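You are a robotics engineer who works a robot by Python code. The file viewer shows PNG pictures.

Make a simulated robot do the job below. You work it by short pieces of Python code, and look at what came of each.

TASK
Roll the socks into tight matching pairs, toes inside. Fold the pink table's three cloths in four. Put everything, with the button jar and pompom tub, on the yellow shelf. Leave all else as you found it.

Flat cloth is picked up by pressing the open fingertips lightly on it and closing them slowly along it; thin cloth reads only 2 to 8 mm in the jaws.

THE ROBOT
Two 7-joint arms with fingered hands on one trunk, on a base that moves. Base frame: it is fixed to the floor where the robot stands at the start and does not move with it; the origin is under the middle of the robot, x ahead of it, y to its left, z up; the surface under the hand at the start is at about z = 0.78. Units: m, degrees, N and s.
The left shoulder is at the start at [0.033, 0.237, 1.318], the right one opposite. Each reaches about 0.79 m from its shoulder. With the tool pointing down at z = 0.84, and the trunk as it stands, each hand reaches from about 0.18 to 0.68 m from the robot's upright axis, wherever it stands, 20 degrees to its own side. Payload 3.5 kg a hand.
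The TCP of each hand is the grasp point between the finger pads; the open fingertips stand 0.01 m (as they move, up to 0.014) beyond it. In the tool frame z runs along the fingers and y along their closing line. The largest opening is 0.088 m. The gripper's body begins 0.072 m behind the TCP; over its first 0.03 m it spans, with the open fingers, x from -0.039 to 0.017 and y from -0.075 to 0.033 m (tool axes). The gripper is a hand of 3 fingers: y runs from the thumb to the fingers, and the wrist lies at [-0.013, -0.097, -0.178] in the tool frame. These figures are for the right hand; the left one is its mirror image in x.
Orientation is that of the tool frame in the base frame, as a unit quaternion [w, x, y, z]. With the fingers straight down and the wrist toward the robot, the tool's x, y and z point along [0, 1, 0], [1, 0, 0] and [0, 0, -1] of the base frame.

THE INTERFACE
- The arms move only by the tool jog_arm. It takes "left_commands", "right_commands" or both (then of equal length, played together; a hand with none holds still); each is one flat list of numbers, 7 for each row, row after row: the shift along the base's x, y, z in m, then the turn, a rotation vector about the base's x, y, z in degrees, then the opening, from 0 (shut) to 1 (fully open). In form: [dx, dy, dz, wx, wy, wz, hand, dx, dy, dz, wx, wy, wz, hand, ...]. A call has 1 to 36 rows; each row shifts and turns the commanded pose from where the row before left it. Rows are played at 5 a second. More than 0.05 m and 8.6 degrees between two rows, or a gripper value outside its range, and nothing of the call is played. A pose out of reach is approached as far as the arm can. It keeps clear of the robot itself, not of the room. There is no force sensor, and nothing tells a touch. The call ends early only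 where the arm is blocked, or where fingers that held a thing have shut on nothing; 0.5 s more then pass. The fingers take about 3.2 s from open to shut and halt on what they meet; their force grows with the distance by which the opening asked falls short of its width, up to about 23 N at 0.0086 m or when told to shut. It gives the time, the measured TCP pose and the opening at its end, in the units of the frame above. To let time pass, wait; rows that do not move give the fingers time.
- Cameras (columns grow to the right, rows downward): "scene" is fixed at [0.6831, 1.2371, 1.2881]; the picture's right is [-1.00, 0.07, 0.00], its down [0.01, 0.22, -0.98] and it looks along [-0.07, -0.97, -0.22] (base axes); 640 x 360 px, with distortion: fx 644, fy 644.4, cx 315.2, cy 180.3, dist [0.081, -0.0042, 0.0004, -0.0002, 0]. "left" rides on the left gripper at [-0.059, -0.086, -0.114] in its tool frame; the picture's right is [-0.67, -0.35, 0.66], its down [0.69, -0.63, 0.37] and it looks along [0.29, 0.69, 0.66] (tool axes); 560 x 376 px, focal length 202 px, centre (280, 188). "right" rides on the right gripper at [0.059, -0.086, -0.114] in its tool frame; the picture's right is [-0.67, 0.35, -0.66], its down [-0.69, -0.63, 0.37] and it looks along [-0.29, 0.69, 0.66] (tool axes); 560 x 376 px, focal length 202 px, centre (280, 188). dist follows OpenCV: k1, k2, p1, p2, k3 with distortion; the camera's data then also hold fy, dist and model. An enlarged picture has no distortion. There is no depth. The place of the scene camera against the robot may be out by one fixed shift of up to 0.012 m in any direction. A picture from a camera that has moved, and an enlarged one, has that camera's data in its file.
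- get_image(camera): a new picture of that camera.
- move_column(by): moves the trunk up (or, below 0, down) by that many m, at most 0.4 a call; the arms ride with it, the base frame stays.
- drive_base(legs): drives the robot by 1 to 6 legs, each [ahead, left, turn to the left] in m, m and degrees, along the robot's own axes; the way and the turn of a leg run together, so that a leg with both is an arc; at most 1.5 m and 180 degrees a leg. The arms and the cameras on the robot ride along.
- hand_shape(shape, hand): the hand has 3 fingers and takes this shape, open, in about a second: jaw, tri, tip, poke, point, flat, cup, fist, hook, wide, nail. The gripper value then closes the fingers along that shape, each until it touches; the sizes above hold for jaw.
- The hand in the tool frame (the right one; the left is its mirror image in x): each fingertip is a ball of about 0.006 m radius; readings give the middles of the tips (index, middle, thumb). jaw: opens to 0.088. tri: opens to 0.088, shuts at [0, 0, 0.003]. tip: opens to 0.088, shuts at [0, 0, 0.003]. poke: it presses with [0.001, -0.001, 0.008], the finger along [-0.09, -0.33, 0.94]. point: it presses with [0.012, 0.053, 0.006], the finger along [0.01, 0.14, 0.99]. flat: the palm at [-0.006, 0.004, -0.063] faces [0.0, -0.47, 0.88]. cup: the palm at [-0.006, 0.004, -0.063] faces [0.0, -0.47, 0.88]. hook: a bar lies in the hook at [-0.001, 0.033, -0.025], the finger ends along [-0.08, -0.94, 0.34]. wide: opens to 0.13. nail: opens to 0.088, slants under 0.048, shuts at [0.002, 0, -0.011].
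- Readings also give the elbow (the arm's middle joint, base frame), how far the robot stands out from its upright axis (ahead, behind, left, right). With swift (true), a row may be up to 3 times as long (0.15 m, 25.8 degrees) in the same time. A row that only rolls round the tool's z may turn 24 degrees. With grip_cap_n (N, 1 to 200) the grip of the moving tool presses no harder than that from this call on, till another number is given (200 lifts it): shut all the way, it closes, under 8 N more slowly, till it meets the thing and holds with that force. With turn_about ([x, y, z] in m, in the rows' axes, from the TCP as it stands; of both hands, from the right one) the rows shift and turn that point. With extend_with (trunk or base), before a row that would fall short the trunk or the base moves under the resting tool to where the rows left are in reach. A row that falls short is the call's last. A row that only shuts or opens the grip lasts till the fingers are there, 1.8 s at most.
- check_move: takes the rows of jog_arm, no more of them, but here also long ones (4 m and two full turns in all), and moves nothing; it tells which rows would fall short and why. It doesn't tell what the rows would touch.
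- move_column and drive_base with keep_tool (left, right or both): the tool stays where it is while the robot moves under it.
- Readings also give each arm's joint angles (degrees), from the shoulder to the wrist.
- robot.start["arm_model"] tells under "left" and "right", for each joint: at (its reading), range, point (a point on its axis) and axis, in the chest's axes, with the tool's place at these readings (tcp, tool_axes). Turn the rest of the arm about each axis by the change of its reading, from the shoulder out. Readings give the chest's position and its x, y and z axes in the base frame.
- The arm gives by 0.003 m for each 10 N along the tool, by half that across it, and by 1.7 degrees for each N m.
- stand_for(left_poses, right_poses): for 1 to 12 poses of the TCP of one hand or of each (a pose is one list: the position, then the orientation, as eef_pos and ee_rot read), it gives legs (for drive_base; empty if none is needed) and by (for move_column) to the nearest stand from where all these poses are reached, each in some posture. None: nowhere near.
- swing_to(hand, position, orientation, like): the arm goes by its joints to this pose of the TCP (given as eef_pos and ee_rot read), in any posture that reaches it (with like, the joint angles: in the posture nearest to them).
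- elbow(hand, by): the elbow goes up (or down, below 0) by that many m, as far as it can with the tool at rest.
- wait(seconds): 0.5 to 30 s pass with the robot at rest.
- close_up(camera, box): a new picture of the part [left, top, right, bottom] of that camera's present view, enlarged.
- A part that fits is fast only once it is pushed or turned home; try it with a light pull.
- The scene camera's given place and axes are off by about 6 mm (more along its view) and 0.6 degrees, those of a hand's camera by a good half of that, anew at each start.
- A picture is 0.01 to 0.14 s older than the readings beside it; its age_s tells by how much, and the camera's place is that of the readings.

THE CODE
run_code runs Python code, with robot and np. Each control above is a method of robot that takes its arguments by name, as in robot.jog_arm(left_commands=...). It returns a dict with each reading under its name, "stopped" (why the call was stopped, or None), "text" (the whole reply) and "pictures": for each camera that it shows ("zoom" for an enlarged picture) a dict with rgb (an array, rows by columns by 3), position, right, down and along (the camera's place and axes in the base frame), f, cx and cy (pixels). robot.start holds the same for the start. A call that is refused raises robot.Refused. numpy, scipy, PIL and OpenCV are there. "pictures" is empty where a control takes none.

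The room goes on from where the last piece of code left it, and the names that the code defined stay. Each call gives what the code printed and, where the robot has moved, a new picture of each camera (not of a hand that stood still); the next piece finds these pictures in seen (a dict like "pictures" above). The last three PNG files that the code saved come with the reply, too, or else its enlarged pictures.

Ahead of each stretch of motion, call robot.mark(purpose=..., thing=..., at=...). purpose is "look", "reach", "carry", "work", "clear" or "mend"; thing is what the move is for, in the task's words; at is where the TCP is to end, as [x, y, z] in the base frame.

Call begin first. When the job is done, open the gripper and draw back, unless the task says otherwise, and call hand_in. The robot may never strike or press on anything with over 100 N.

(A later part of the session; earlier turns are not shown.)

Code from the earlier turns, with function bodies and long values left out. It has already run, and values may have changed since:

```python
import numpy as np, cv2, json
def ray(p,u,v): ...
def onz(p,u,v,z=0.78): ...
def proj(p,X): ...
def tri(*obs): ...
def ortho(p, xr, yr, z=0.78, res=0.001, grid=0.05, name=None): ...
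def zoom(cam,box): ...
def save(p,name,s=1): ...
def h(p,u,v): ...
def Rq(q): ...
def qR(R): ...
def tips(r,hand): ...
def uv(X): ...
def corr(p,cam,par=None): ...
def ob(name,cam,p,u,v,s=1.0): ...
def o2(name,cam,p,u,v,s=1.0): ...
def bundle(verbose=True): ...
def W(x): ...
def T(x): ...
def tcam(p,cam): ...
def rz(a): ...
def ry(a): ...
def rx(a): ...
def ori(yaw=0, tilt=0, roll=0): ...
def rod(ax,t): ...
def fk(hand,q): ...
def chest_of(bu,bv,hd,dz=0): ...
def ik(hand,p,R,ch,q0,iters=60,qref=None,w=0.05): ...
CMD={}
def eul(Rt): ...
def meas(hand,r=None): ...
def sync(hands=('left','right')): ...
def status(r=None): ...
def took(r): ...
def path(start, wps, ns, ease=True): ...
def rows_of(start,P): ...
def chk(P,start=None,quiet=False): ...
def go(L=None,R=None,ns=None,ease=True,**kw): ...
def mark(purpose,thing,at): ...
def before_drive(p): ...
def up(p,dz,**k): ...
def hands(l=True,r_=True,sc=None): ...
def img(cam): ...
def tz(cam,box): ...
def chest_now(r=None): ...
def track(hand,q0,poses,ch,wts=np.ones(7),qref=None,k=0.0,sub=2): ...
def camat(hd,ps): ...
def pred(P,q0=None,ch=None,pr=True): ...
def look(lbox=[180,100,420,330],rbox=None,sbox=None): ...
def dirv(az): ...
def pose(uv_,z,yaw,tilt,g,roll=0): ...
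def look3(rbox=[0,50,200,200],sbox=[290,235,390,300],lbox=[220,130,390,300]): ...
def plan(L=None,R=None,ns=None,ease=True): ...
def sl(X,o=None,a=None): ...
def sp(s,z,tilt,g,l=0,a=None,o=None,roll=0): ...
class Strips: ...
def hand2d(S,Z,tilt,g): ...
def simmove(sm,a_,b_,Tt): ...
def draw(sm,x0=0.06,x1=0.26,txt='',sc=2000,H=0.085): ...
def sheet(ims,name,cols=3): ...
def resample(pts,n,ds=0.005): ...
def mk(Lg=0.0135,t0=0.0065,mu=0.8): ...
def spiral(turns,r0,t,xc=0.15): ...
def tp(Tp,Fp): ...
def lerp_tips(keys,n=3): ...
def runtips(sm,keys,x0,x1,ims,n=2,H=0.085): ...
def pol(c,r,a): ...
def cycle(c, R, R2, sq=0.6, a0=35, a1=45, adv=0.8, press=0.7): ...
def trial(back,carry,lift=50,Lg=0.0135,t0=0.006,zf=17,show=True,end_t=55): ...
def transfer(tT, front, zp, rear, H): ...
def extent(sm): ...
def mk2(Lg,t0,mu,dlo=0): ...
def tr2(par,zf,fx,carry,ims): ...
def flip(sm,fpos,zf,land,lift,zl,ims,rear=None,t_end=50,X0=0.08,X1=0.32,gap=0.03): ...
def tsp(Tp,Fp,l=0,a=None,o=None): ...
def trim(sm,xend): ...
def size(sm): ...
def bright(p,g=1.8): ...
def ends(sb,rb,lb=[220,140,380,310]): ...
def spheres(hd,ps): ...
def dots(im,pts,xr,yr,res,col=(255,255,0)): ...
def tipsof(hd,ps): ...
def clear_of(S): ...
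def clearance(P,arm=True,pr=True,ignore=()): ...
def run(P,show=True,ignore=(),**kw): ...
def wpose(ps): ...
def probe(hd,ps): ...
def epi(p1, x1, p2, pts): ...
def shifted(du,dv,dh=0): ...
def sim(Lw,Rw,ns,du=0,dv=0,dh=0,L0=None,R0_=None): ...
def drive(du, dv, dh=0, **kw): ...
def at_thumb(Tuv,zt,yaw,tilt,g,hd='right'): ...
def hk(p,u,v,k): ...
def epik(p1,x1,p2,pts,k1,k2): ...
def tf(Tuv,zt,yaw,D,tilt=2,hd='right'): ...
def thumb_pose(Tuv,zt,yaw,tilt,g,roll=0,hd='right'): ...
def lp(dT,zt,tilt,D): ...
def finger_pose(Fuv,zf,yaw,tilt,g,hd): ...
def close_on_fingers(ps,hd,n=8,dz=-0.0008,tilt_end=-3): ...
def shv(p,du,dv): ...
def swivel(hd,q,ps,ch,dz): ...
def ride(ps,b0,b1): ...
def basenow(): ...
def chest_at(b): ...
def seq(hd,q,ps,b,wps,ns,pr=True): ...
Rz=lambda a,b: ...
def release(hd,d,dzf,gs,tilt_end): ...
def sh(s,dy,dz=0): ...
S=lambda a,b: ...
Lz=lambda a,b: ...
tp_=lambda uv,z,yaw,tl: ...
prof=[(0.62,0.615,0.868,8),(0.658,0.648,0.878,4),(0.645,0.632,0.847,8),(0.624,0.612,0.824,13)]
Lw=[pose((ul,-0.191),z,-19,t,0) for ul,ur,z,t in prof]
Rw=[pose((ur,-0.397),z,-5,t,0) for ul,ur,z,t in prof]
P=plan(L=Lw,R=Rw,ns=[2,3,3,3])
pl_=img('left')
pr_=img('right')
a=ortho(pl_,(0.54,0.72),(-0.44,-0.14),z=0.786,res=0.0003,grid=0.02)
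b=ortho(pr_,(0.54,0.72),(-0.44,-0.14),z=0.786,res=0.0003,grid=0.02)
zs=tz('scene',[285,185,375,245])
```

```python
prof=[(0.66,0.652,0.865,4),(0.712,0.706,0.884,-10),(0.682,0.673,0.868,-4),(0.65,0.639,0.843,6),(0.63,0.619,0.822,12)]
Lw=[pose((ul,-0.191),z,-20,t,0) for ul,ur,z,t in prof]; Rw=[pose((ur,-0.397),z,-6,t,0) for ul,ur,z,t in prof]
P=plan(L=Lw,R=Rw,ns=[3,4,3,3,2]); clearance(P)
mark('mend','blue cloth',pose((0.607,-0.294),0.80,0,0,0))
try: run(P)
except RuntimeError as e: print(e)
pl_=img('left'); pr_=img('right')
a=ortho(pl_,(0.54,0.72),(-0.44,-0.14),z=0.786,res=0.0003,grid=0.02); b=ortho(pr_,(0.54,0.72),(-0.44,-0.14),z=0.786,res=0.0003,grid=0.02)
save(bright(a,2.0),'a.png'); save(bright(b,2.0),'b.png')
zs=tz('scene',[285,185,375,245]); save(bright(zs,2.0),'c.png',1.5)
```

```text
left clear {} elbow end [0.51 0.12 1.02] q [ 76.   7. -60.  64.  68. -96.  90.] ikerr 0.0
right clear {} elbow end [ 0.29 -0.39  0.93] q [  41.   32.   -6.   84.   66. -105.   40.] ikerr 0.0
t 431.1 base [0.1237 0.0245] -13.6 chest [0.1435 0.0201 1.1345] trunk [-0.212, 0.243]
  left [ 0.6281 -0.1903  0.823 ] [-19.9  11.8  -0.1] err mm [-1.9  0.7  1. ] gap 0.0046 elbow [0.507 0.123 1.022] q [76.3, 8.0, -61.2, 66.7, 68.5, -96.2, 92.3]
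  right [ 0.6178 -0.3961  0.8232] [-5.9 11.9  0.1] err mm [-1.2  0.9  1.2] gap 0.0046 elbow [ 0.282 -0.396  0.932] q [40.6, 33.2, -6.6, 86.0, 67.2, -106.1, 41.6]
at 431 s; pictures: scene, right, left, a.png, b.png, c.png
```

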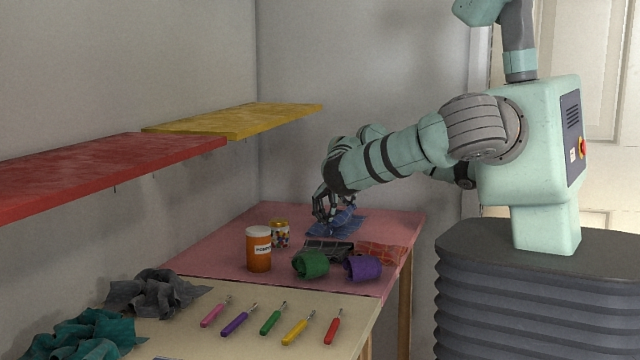

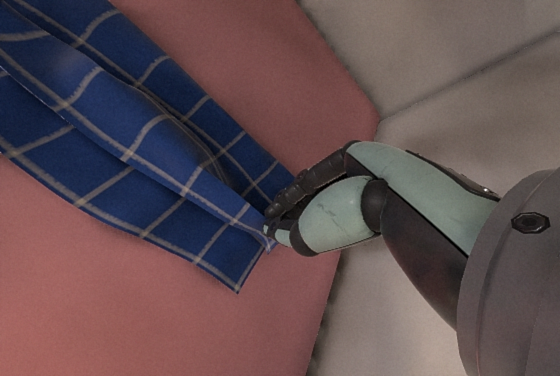

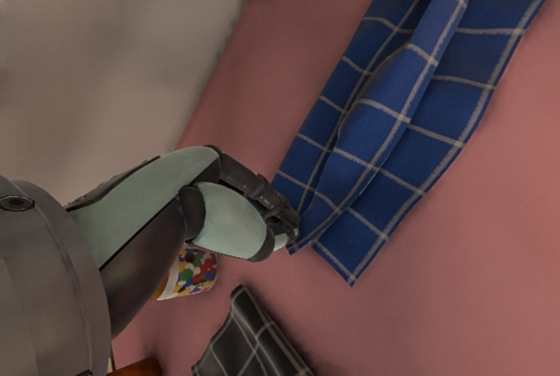

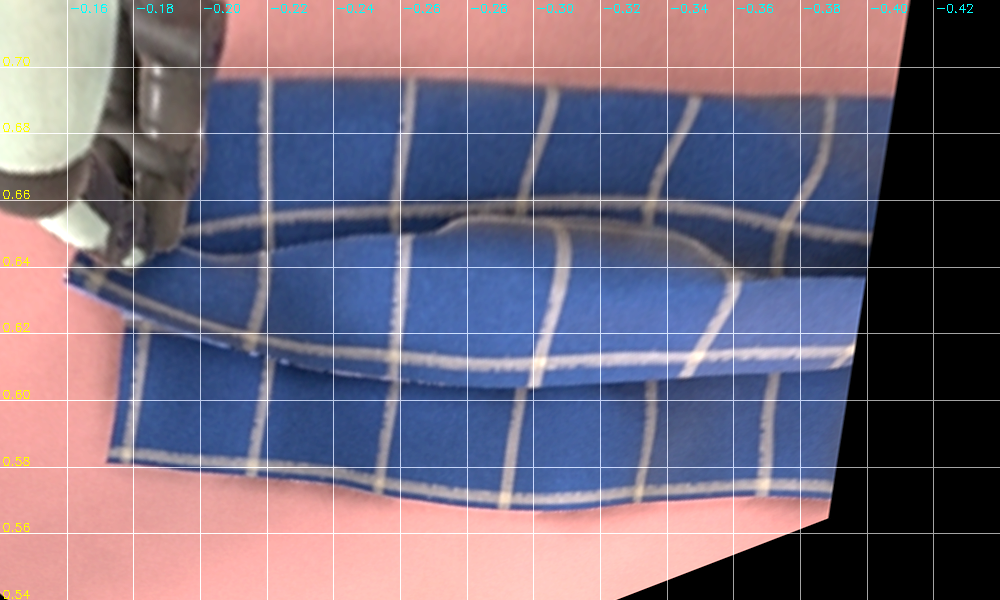

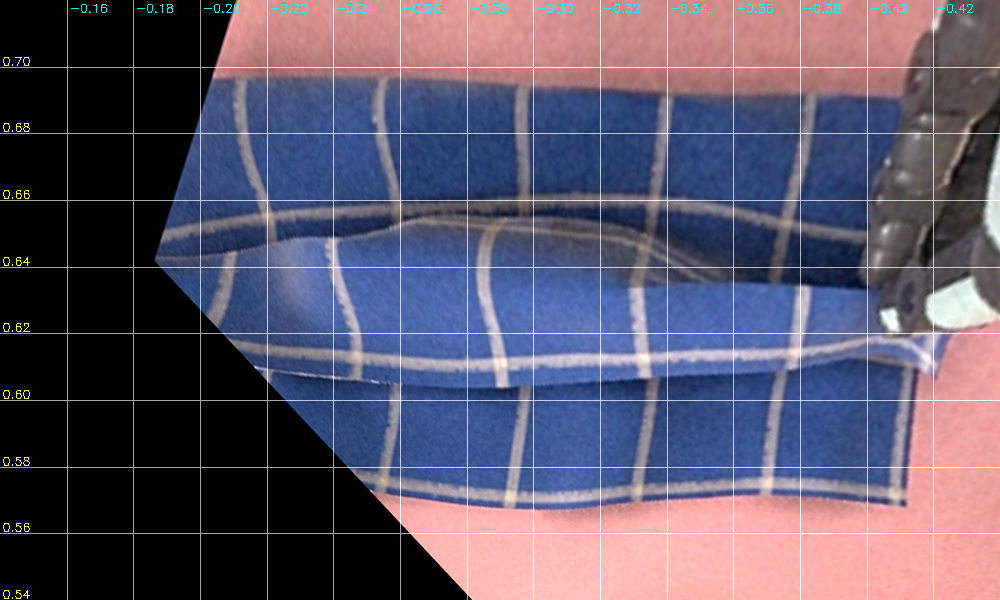

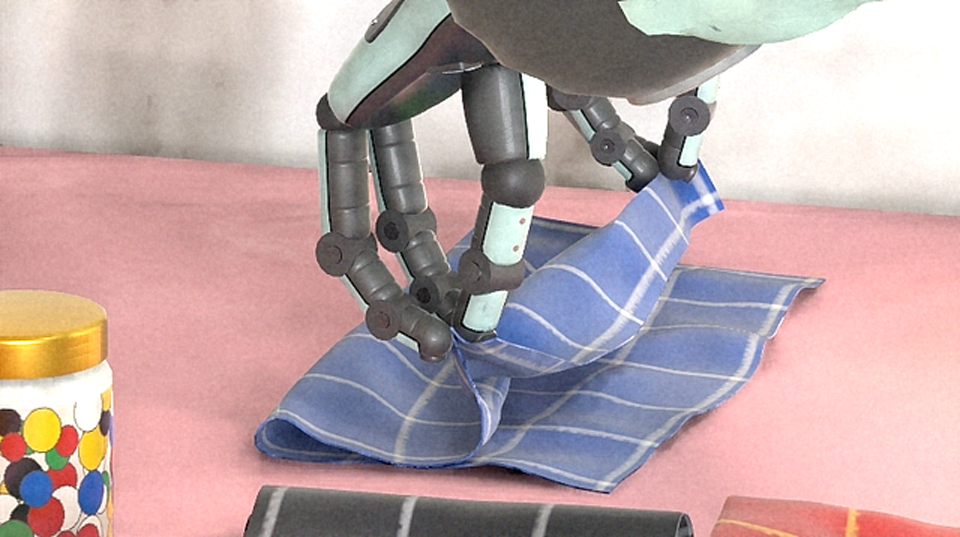

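```python
prof=[(0.603,0.599,0.819,14),(0.598,0.595,0.81,14),(0.601,0.598,0.80,10)]
Lw=[pose((ul,-0.19),z,-18,t,0) for ul,ur,z,t in prof]; Rw=[pose((ur,-0.399),z,-4,t,0) for ul,ur,z,t in prof]
P=plan(L=Lw,R=Rw,ns=[3,1,2]); clearance(P)
mark('work','blue cloth',pose((0.60,-0.294),0.80,0,0,0))
try: run(P)
except RuntimeError as e: print(e)
pl_=img('left'); pr_=img('right')
a=ortho(pl_,(0.54,0.72),(-0.44,-0.14),z=0.786,res=0.0003,grid=0.02); b=ortho(pr_,(0.54,0.72),(-0.44,-0.14),z=0.786,res=0.0003,grid=0.02)
save(bright(a,2.0),'a.png'); save(bright(b,2.0),'b.png')
zs=tz('scene',[295,195,375,245]); save(bright(zs,2.0),'c.png',1.5)
```

```text
left clear {} elbow end [0.5  0.13 1.  ] q [ 73.   7. -65.  71.  64. -97. 100.] ikerr 0.0
right clear {} elbow end [ 0.26 -0.4   0.92] q [  35.   33.   -6.   89.   65. -100.   36.] ikerr 0.0
t 432.8 base [0.1237 0.0245] -13.6 chest [0.1431 0.0204 1.1341] trunk [-0.212, 0.243]
  left [ 0.5996 -0.1891  0.801 ] [-18.1  10.1   0. ] err mm [-1.4  0.9  1. ] gap 0.0046 elbow [0.5   0.13  1.003] q [72.7, 7.8, -64.1, 72.5, 64.5, -98.4, 100.5]
  right [ 0.5969 -0.3981  0.8013] [-4. 10.  0.] err mm [-1.1  0.9  1.3] gap 0.0049 elbow [ 0.254 -0.395  0.914] q [34.5, 32.9, -4.9, 90.4, 64.9, -101.7, 36.9]
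at 433 s; pictures: scene, right, left, a.png, b.png, c.png
```

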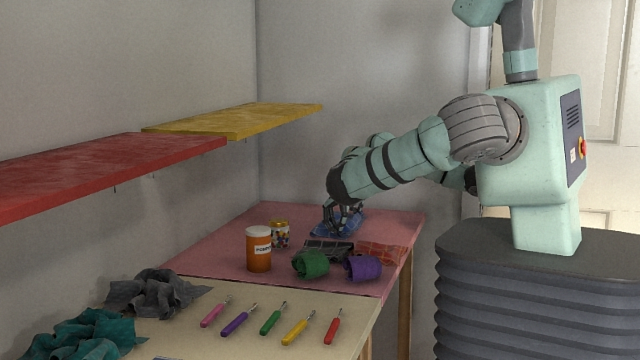

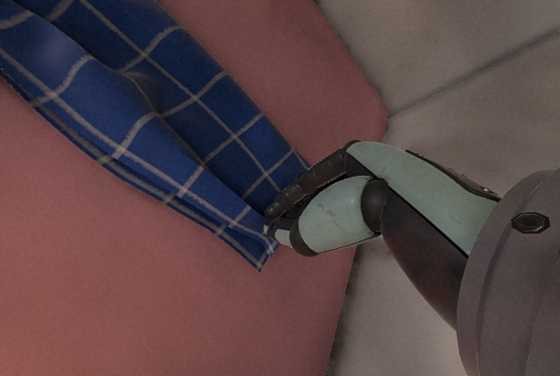

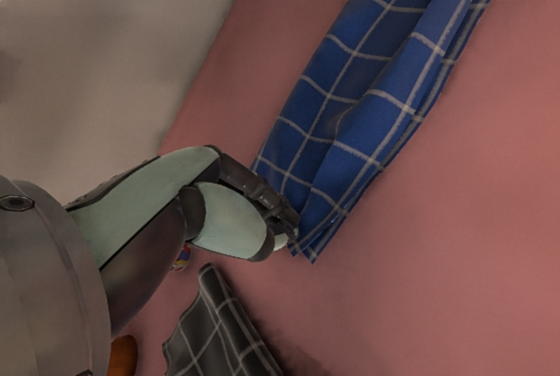

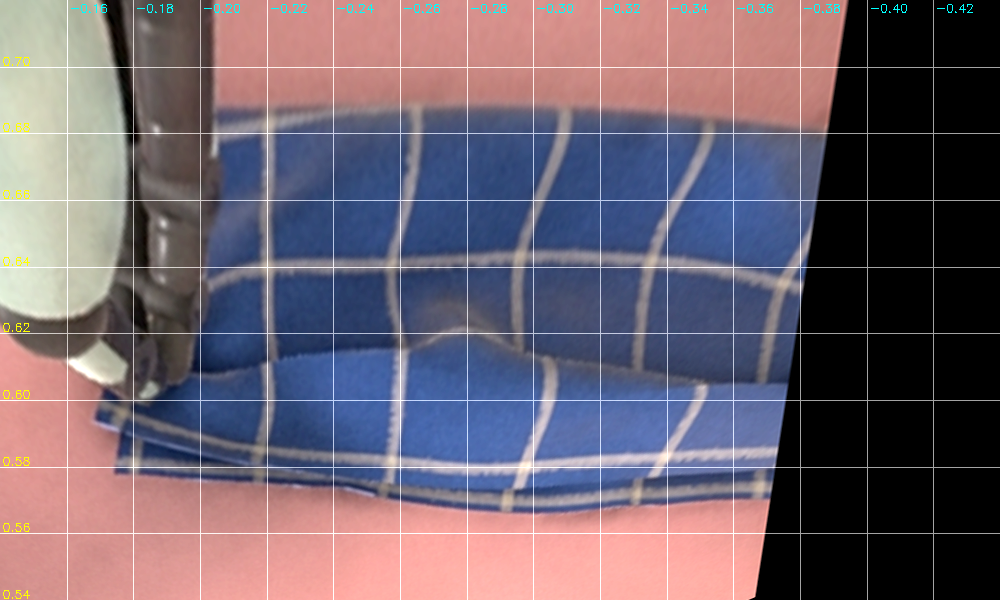

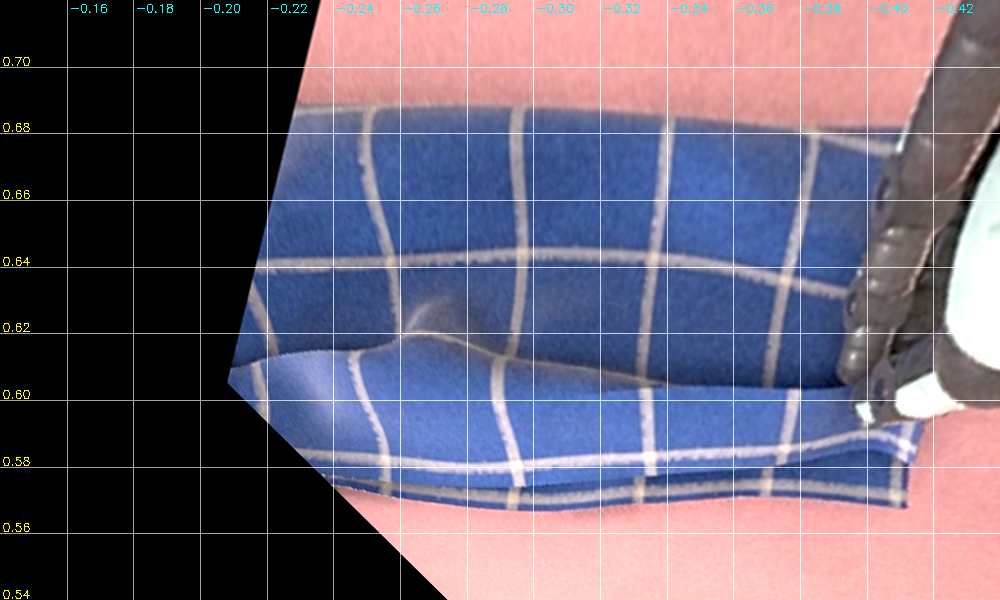

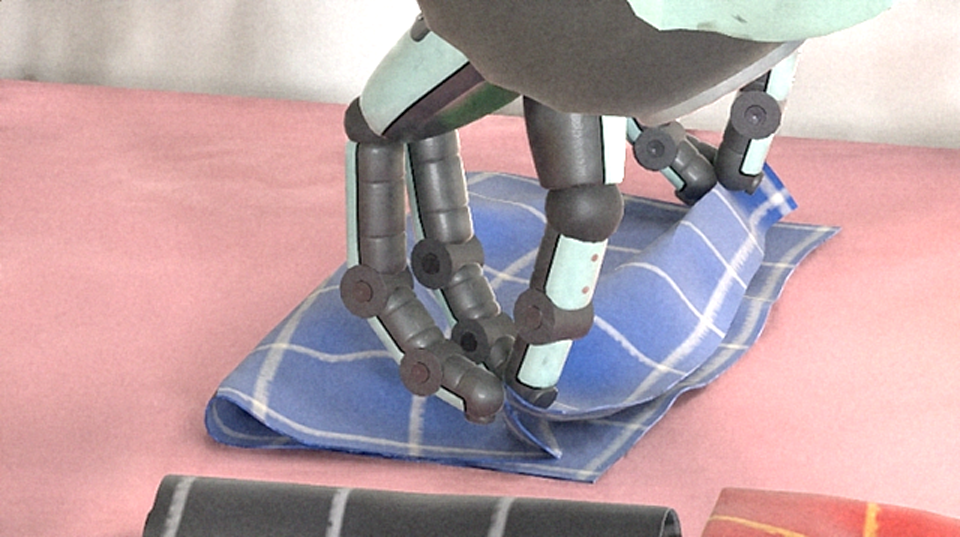

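```python
prof=[(0.645,0.638,0.845,6),(0.716,0.708,0.884,-10),(0.69,0.677,0.868,-6),(0.659,0.643,0.843,0),(0.639,0.623,0.822,3),(0.631,0.616,0.802,2)]
Lw=[pose((ul,-0.19),z,-19,t,0) for ul,ur,z,t in prof]; Rw=[pose((ur,-0.398),z,-5,t,0) for ul,ur,z,t in prof]
P=plan(L=Lw,R=Rw,ns=[3,4,3,2,2,3]); clearance(P)
mark('mend','blue cloth',pose((0.623,-0.294),0.80,0,0,0))
try: run(P)
except RuntimeError as e: print(e)
pl_=img('left'); pr_=img('right')
a=ortho(pl_,(0.54,0.72),(-0.44,-0.14),z=0.786,res=0.0003,grid=0.02); b=ortho(pr_,(0.54,0.72),(-0.44,-0.14),z=0.786,res=0.0003,grid=0.02)
save(bright(a,2.0),'a.png'); save(bright(b,2.0),'b.png')
zs=tz('scene',[295,195,375,245]); save(bright(zs,2.0),'c.png',1.5)
```

```text
left clear {} elbow end [0.5  0.13 1.  ] q [ 73.   9. -66.  71.  55. -91.  98.] ikerr 0.0
right clear {} elbow end [ 0.25 -0.39  0.91] q [ 33.  32.  -4.  91.  58. -90.  32.] ikerr 0.0
t 436.6 base [0.1237 0.0245] -13.6 chest [0.1432 0.0205 1.1343] trunk [-0.212, 0.243]
  left [ 0.6296 -0.1892  0.8029] [-19.1   2.    0.1] err mm [-1.4  0.8  0.9] gap 0.0046 elbow [0.503 0.138 1.003] q [72.6, 9.7, -66.1, 73.0, 55.2, -91.8, 99.0]
  right [ 0.6145 -0.3969  0.8031] [-5.1  2.1 -0.1] err mm [-1.5  1.1  1.1] gap 0.0046 elbow [ 0.244 -0.394  0.908] q [32.4, 32.6, -5.3, 92.2, 58.0, -90.7, 34.1]
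at 437 s; pictures: scene, right, left, a.png, b.png, c.png
```

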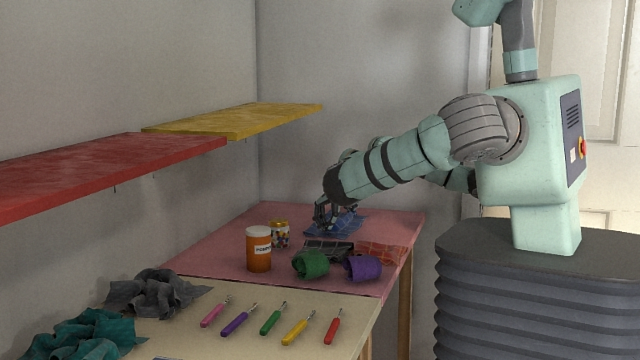

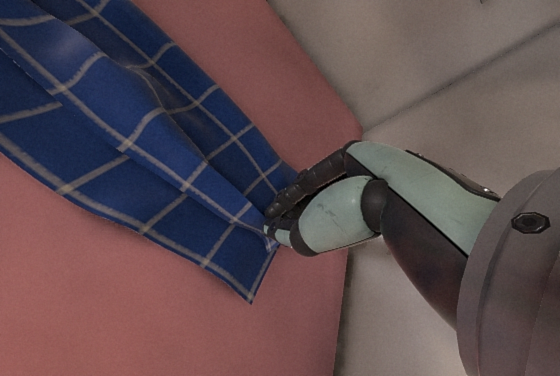

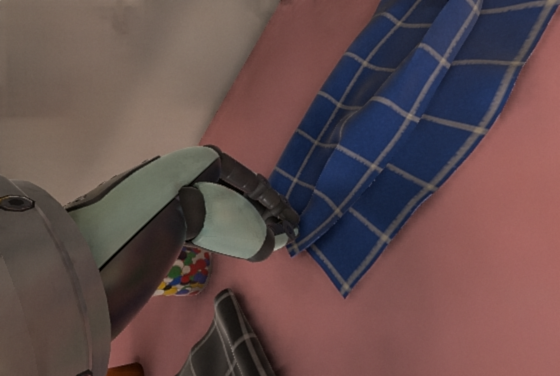

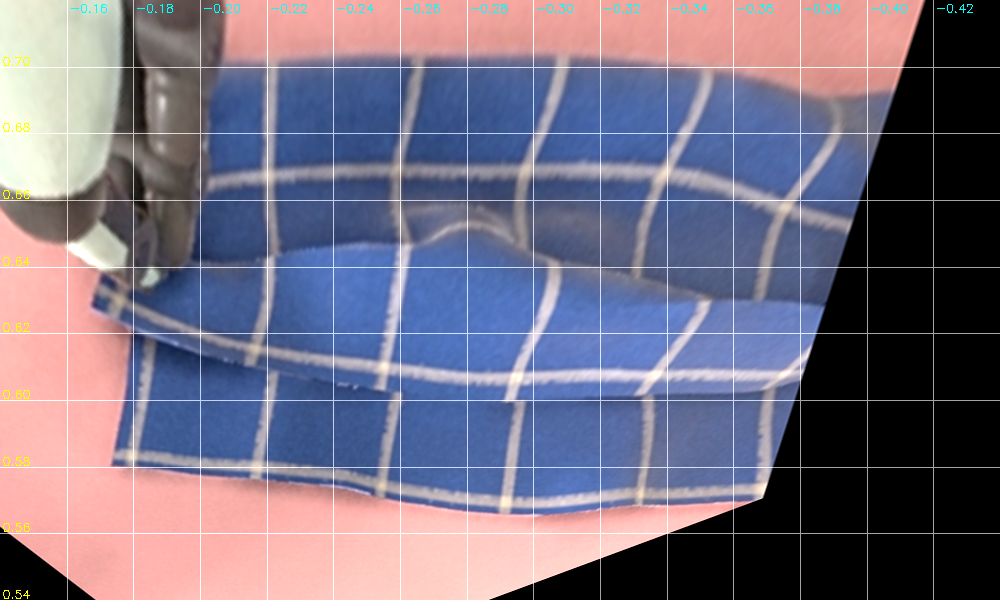

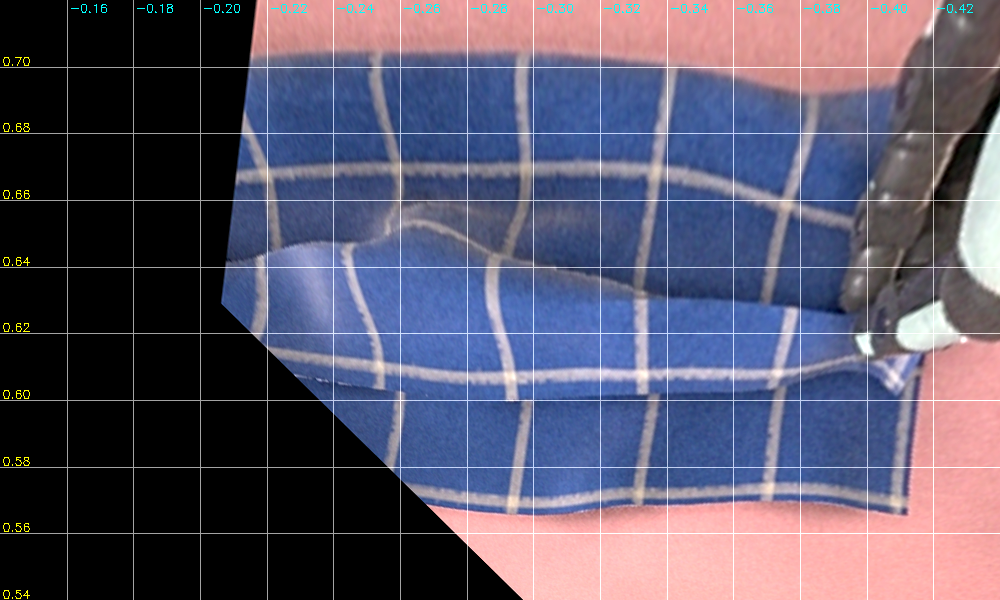

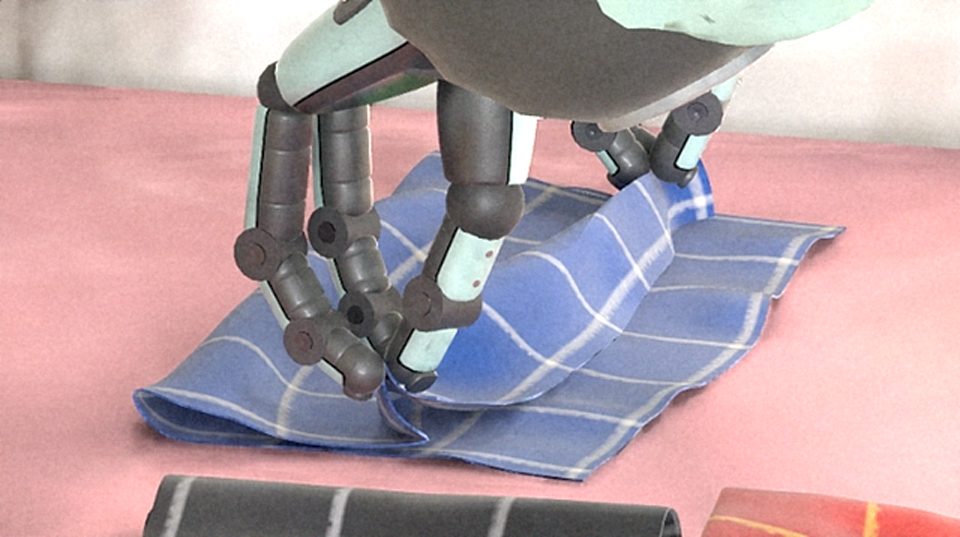

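```python
gs=[0.0,0.06,0.16,0.26,0.365,0.365]
P={'left':release('left',(-0.016,0.001),0.003,gs,6),'right':release('right',(-0.014,0.0),0.003,gs,6)}
for hd in P: P[hd]=np.vstack([P[hd],[up(P[hd][-1],0.012),up(P[hd][-1],0.026)]])
clearance(P)
mark('clear','blue cloth',P['left'][-1])
try: run(P)
except RuntimeError as e: print(e)
pl_=img('left'); pr_=img('right')
a=ortho(pl_,(0.54,0.72),(-0.44,-0.14),z=0.786,res=0.0003,grid=0.02); b=ortho(pr_,(0.54,0.72),(-0.44,-0.14),z=0.786,res=0.0003,grid=0.02)
save(bright(a,2.0),'a.png'); save(bright(b,2.0),'b.png')
zs=tz('scene',[295,195,375,245]); save(bright(zs,2.0),'c.png',1.5)
```

```text
left clear {} elbow end [0.51 0.14 1.01] q [  73.   10.  -63.   79.   64. -103.  104.] ikerr 0.0
right clear {} elbow end [ 0.24 -0.41  0.92] q [  32.   36.   -4.   98.   67. -103.   41.] ikerr 0.0
t 438.6 base [0.1237 0.0245] -13.6 chest [0.1434 0.0204 1.1338] trunk [-0.212, 0.243]
  left [ 0.5988 -0.1825  0.8343] [-19.1   5.9   0.2] err mm [-1.3  1.4  1.2] gap 0.0313 elbow [0.508 0.143 1.007] q [72.9, 10.7, -62.5, 81.2, 64.2, -104.6, 104.5]
  right [ 0.5843 -0.3954  0.8338] [-5.1  6.1  0. ] err mm [-2.1  1.3  0.7] gap 0.0316 elbow [ 0.238 -0.405  0.913] q [31.9, 35.0, -3.0, 99.6, 67.1, -104.8, 42.2]
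at 439 s; pictures: scene, right, left, a.png, b.png, c.png
```

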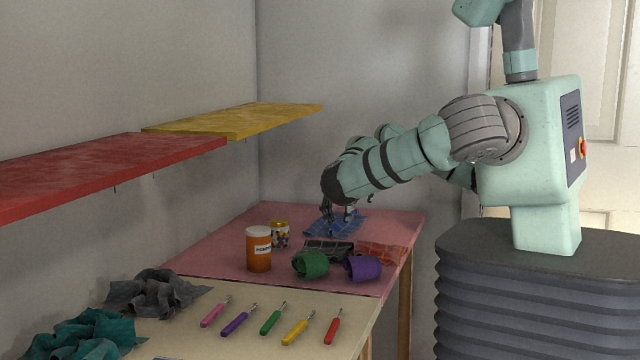

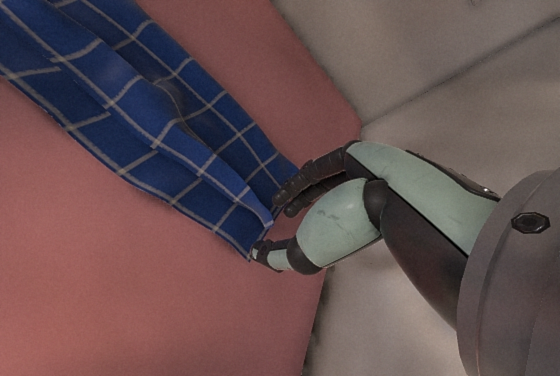

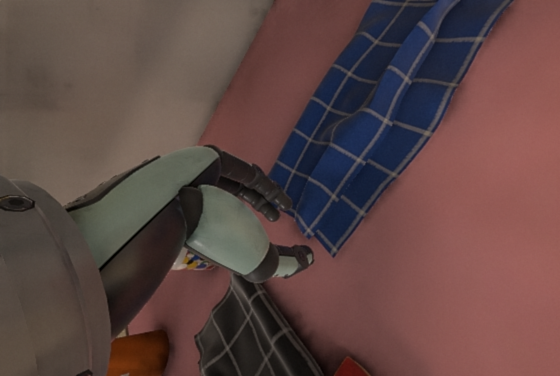

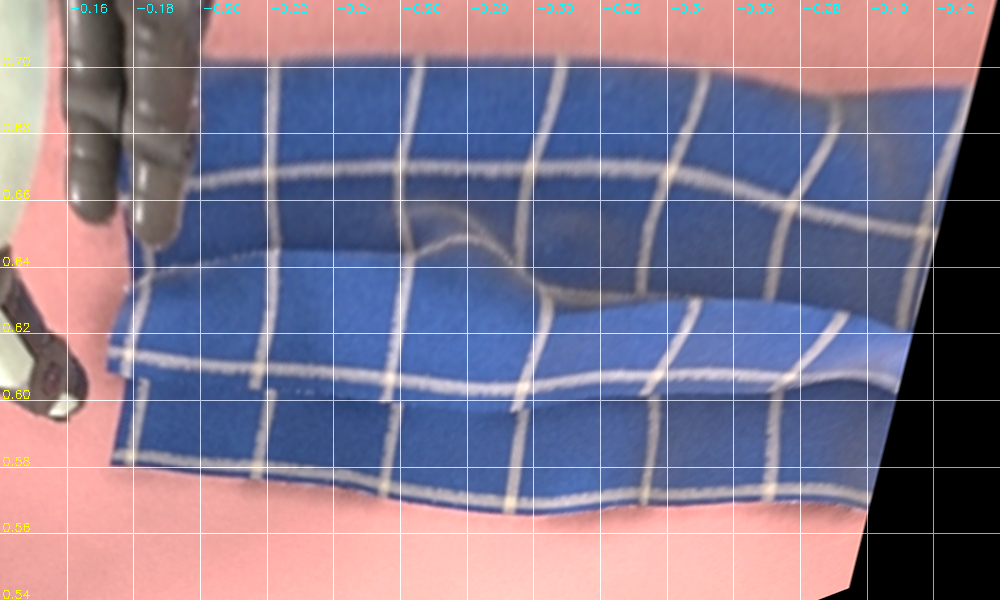

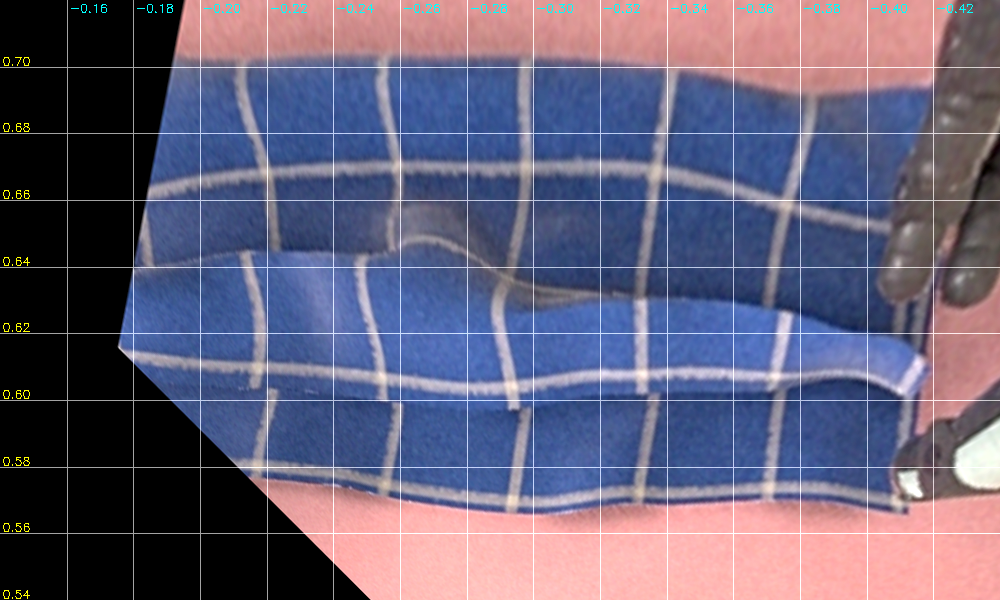

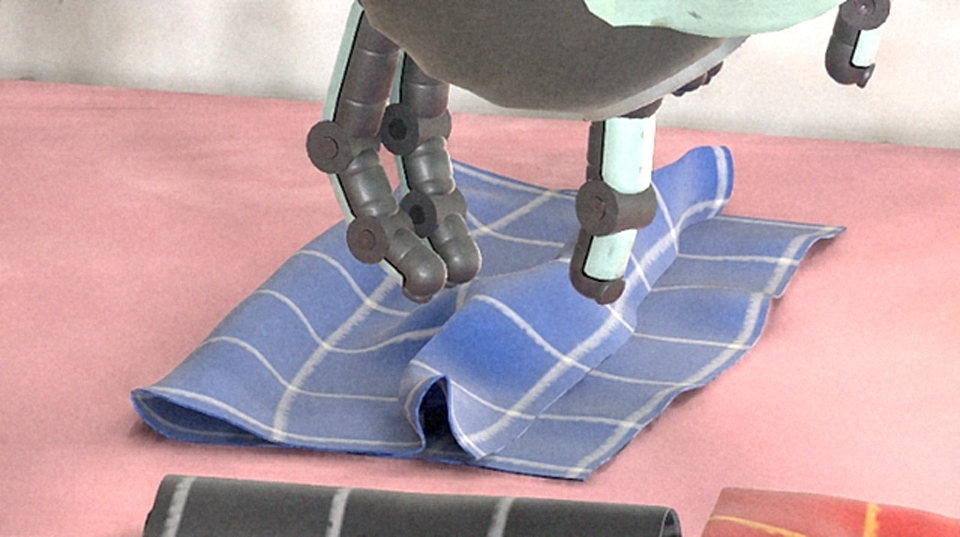

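```python
g0=thumb_pose((0.612,-0.209),0.786,-15,-1.5,0.365,0,'left'); g0[2]=0.7892
f=tipsof('left',g0)[:2].mean(0); out=[]
for g in np.linspace(0.365,0.70,8)[1:]:
    q=finger_pose(f[:2],f[2],-15,-1.5,g,'left'); out.append(q)
cr=CMD['right'].copy(); rr=pose((0.61,-0.40),0.86,-8,-6,0.365)
P=plan(L=[up(g0,0.026,u=g0[0]-0.003),g0,g0],R=[cr+(np.array(rr)-cr)*0.5,rr,rr],ns=[3,3,1])
P['left']=np.vstack([P['left'],out,[out[-1]]]); P['right']=np.vstack([P['right']]+[P['right'][-1]]*8)
clearance(P); print(tipsof('left',out[-1]).round(4))
mark('work','blue cloth',out[-1]); run(P)
pl_=img('left'); pr_=img('right')
a=ortho(pl_,(0.54,0.72),(-0.44,-0.14),z=0.786,res=0.0003,grid=0.02); b=ortho(pr_,(0.54,0.72),(-0.44,-0.14),z=0.786,res=0.0003,grid=0.02)
save(bright(a,2.0),'a.png'); save(bright(b,2.0),'b.png')
zs=tz('scene',[295,195,375,245]); save(bright(zs,2.0),'c.png',1.5)
```

```text
left clear {'table(body)': (0.037, 14)} elbow end [0.49 0.11 1.  ] q [ 72.   4. -68.  67.  49. -92. 106.] ikerr 0.0
right clear {} elbow end [ 0.23 -0.4   0.91] q [ 30.  33.  -1. 102.  57. -92.  39.] ikerr 0.0
hand-hand 0.036 2
[[ 0.6528 -0.2272  0.7868]
 [ 0.6575 -0.2098  0.7868]
 [ 0.5835 -0.2014  0.7859]]
t 442.1 base [0.1237 0.0245] -13.6 chest [0.1427 0.0205 1.1341] trunk [-0.212, 0.243]
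  left [ 0.6171 -0.2101  0.7908] [-15.1  -1.2   0.1] err mm [-1.9  0.7  2. ] gap 0.0613 elbow [0.49  0.114 0.998] q [72.7, 4.3, -68.5, 68.6, 50.2, -92.9, 106.5]
  right [ 0.6082 -0.3983  0.8613] [-8.1 -6.   0. ] err mm [-1.8  1.7  1.3] gap 0.0316 elbow [ 0.231 -0.4    0.906] q [30.2, 33.7, -1.0, 103.7, 57.0, -93.4, 40.0]
at 442 s; pictures: scene, right, left, a.png, b.png, c.png
```

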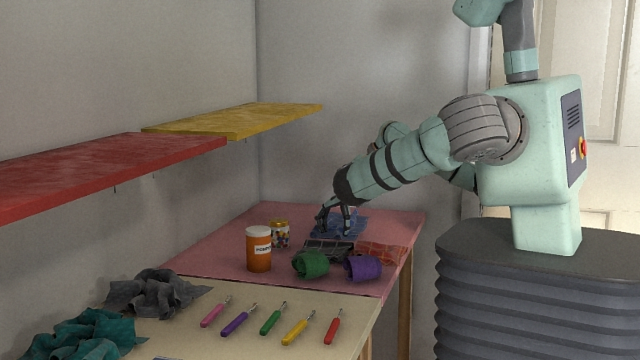

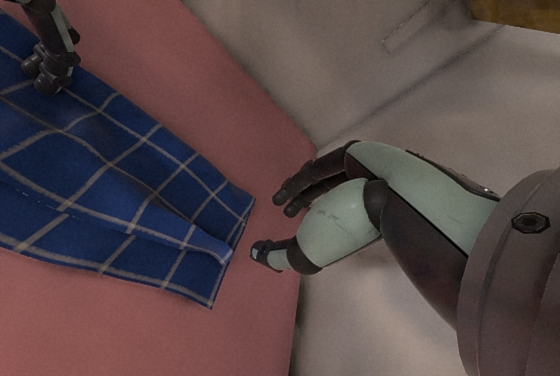

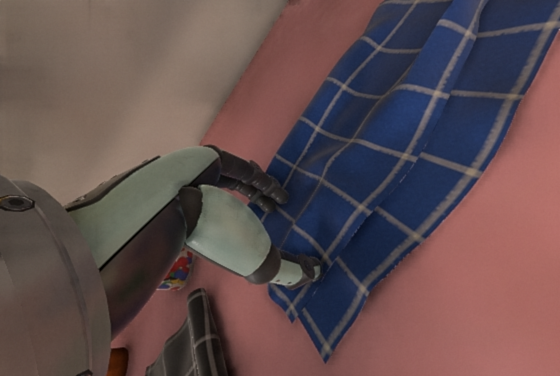

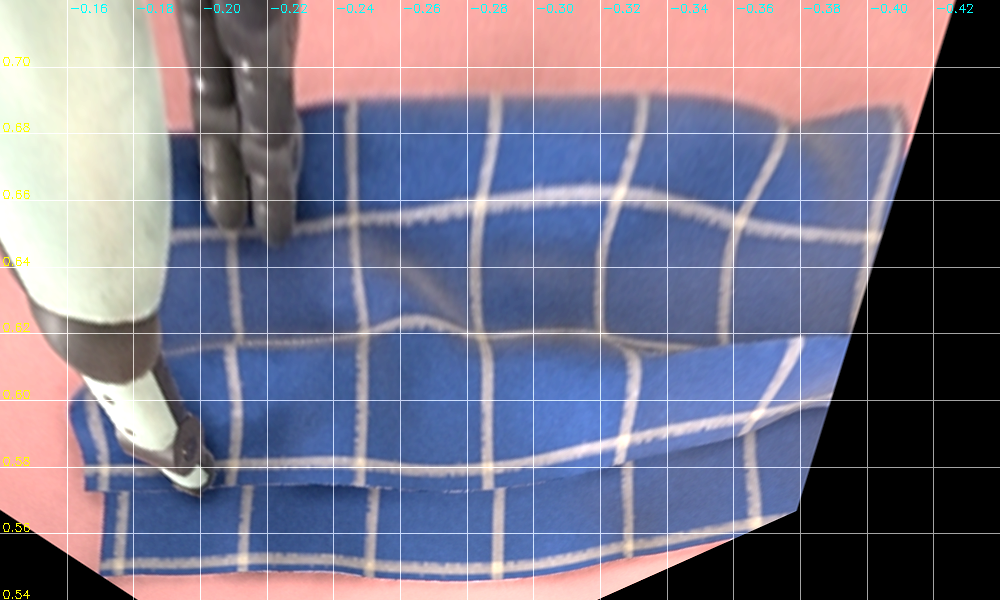

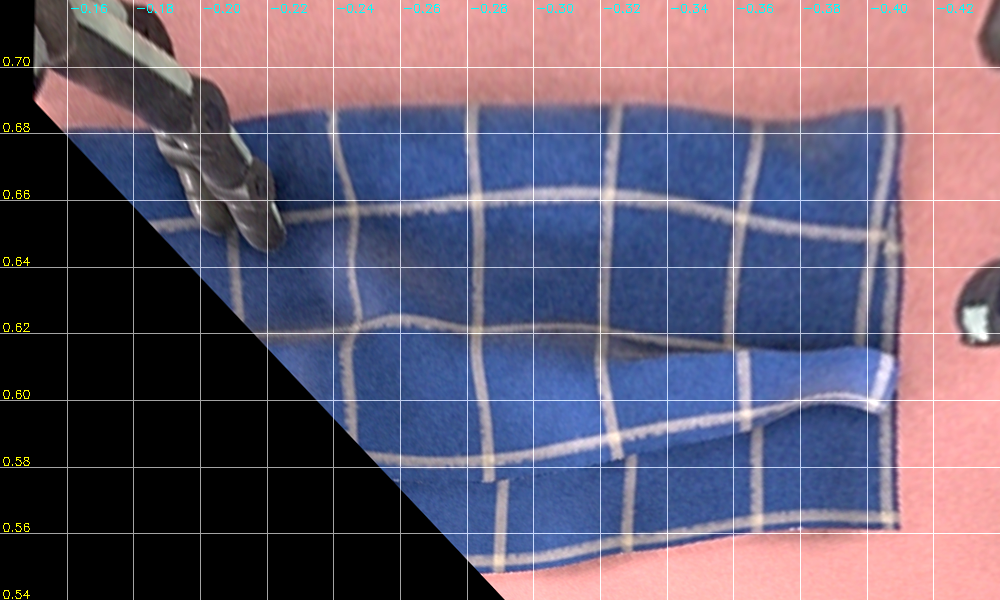

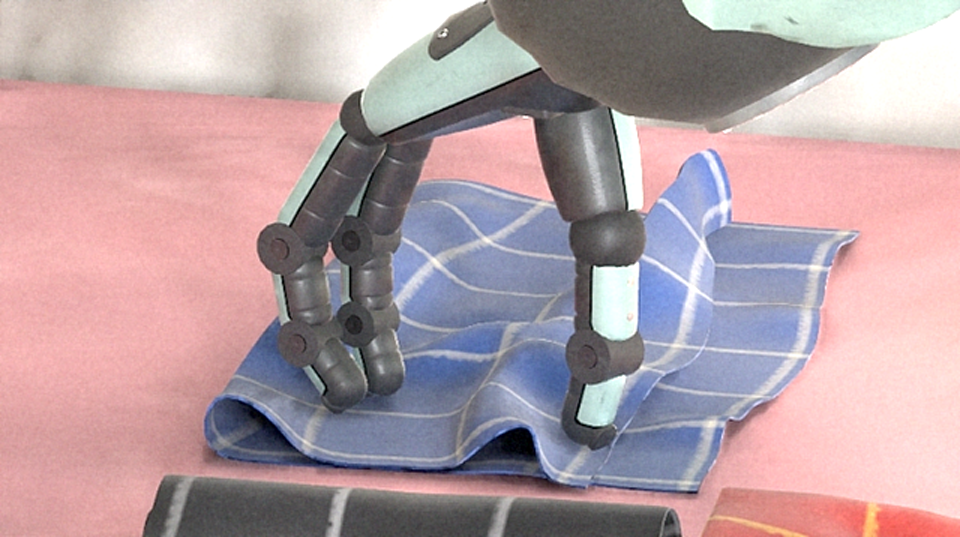

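```python
gL=thumb_pose((0.633,-0.180),0.787,-90,-1.5,0.365,0,'left'); gL[2]=0.7893
c=CMD['left'].copy(); cr=CMD['right'].copy(); rr=np.array(pose((0.615,-0.435),0.86,-18,-6,0.365))
Lw=[up(c,0.025,yaw=-19,g=0.62),pose((0.625,-0.205),0.832,-58,-1.5,0.42),up(gL,0.024)]
Rw=[cr+(rr-cr)*a for a in (0.2,0.7,1)]
P=plan(L=Lw,R=Rw,ns=[2,5,5]); clearance(P)
mark('reach','blue cloth',gL); run(P)
pl_=img('left'); pr_=img('right'); save(bright(pl_,1.9),'a.png',2)
a=ortho(pl_,(0.53,0.71),(-0.43,-0.13),z=0.786,res=0.0003,grid=0.02); a=dots(bright(a,2.0),tipsof('left',gL),(0.53,0.71),(-0.43,-0.13),0.0003); save(a,'b.png')
```

```text
left clear {} elbow end [0.52 0.16 1.03] q [ 76.  15. -65.  59.  98. -57. -12.] ikerr 0.0
right clear {} elbow end [ 0.24 -0.4   0.91] q [ 32.  33.   1.  99.  51. -93.  45.] ikerr 0.0
t 445.5 base [0.1237 0.0245] -13.6 chest [0.1435 0.0204 1.1338] trunk [-0.212, 0.243]
  left [ 0.632  -0.2018  0.8141] [-89.7  -1.3   0.1] err mm [-1.   0.2  0.8] gap 0.0324 elbow [0.522 0.161 1.025] q [75.4, 15.8, -63.7, 61.5, 96.3, -58.4, -9.4]
  right [ 0.614  -0.4337  0.8605] [-18.1  -6.2   0.1] err mm [-1.   1.3  0.5] gap 0.0316 elbow [ 0.237 -0.401  0.909] q [31.3, 33.5, 0.7, 100.3, 51.4, -93.8, 45.9]
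at 446 s; pictures: scene, right, left, a.png, b.png
```

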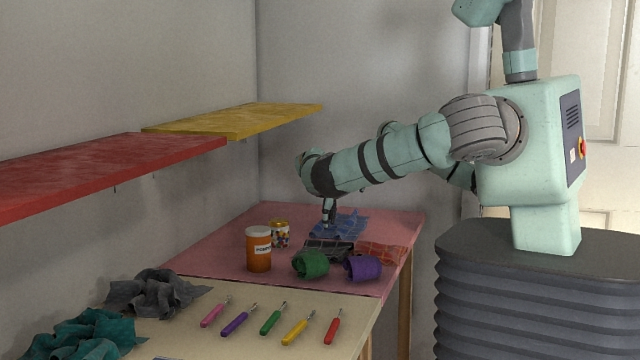

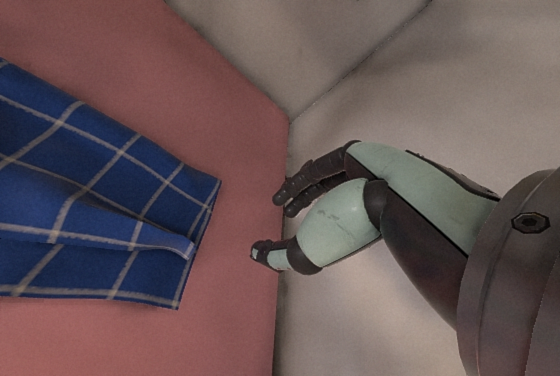

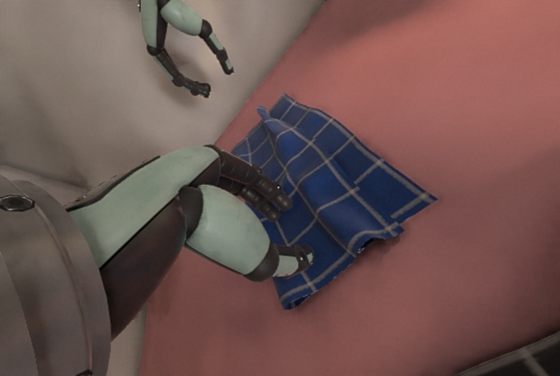

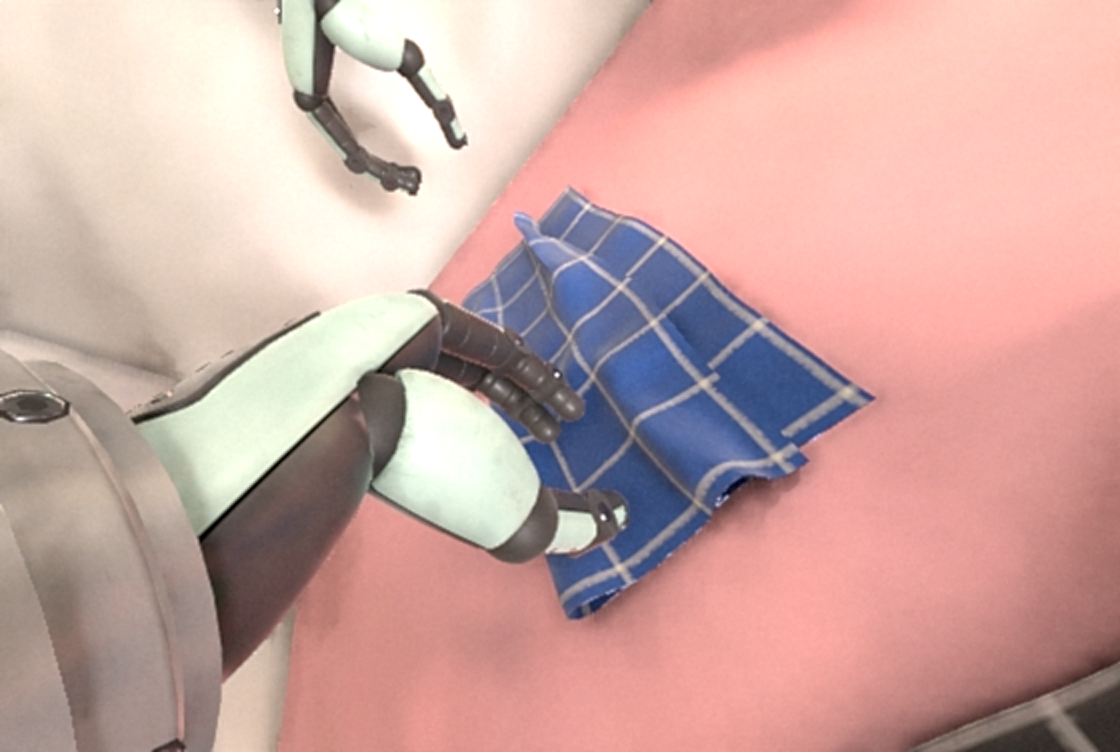

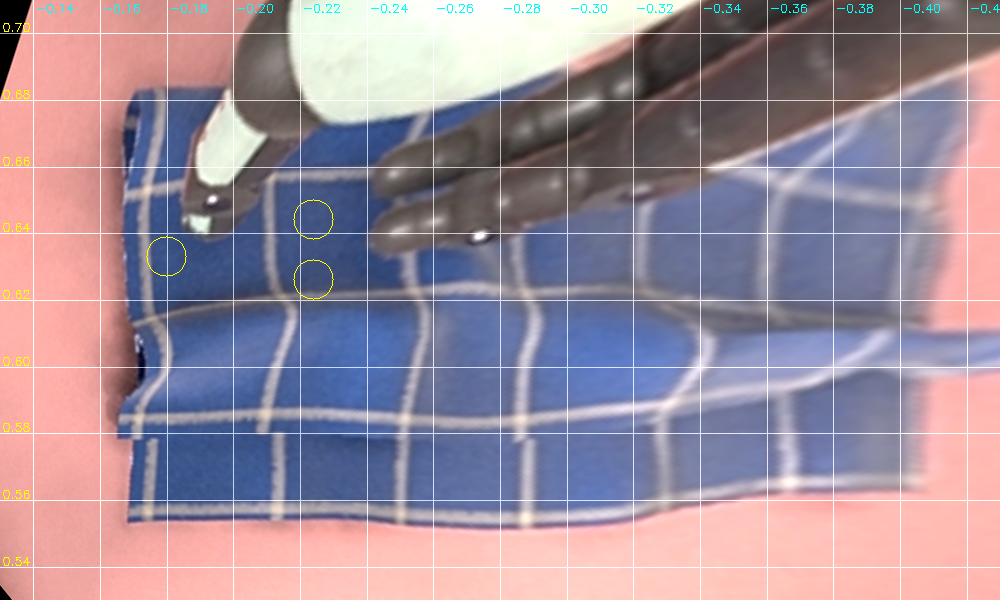

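```python
gL=thumb_pose((0.632,-0.1785),0.787,-90,-1.0,0.365,0,'left'); gL[2]=0.7885
P=plan(L=[gL,gL],ns=[3,1]); cl=close_on_fingers(gL,'left',9,tilt_end=-2.5); P['left']=np.vstack([P['left'],cl,[cl[-1]]]); clearance(P)
mark('reach','blue cloth',cl[-1]); run(P,grip_cap_n=9)
zl=tz('left',[230,100,430,320]); save(bright(zl,2.2),'a.png',2)
zs=tz('scene',[295,195,375,245]); save(bright(zs,2.0),'c.png',1.5)
```

```text
left clear {'table(body)': (0.036, 13)} elbow end [0.51 0.14 1.01] q [ 74.  10. -63.  52.  97. -55. -18.] ikerr 0.0
t 448.8 base [0.1237 0.0245] -13.6 chest [0.1433 0.0206 1.1339] trunk [-0.212, 0.243]
  left [ 0.6313 -0.2164  0.7891] [-89.9  -2.6  -0.1] err mm [-0.7  0.1  1.4] gap 0.0105 elbow [0.51  0.142 1.012] q [73.8, 10.9, -62.5, 53.8, 96.1, -55.5, -16.1]
  right [ 0.6135 -0.434   0.8609] [-18.1  -6.1  -0. ] err mm [-1.5  1.   0.9] gap 0.0316 elbow [ 0.237 -0.401  0.909] q [31.3, 33.6, 0.8, 100.3, 51.5, -94.0, 45.9]
at 449 s; pictures: scene, left, a.png, c.png
```

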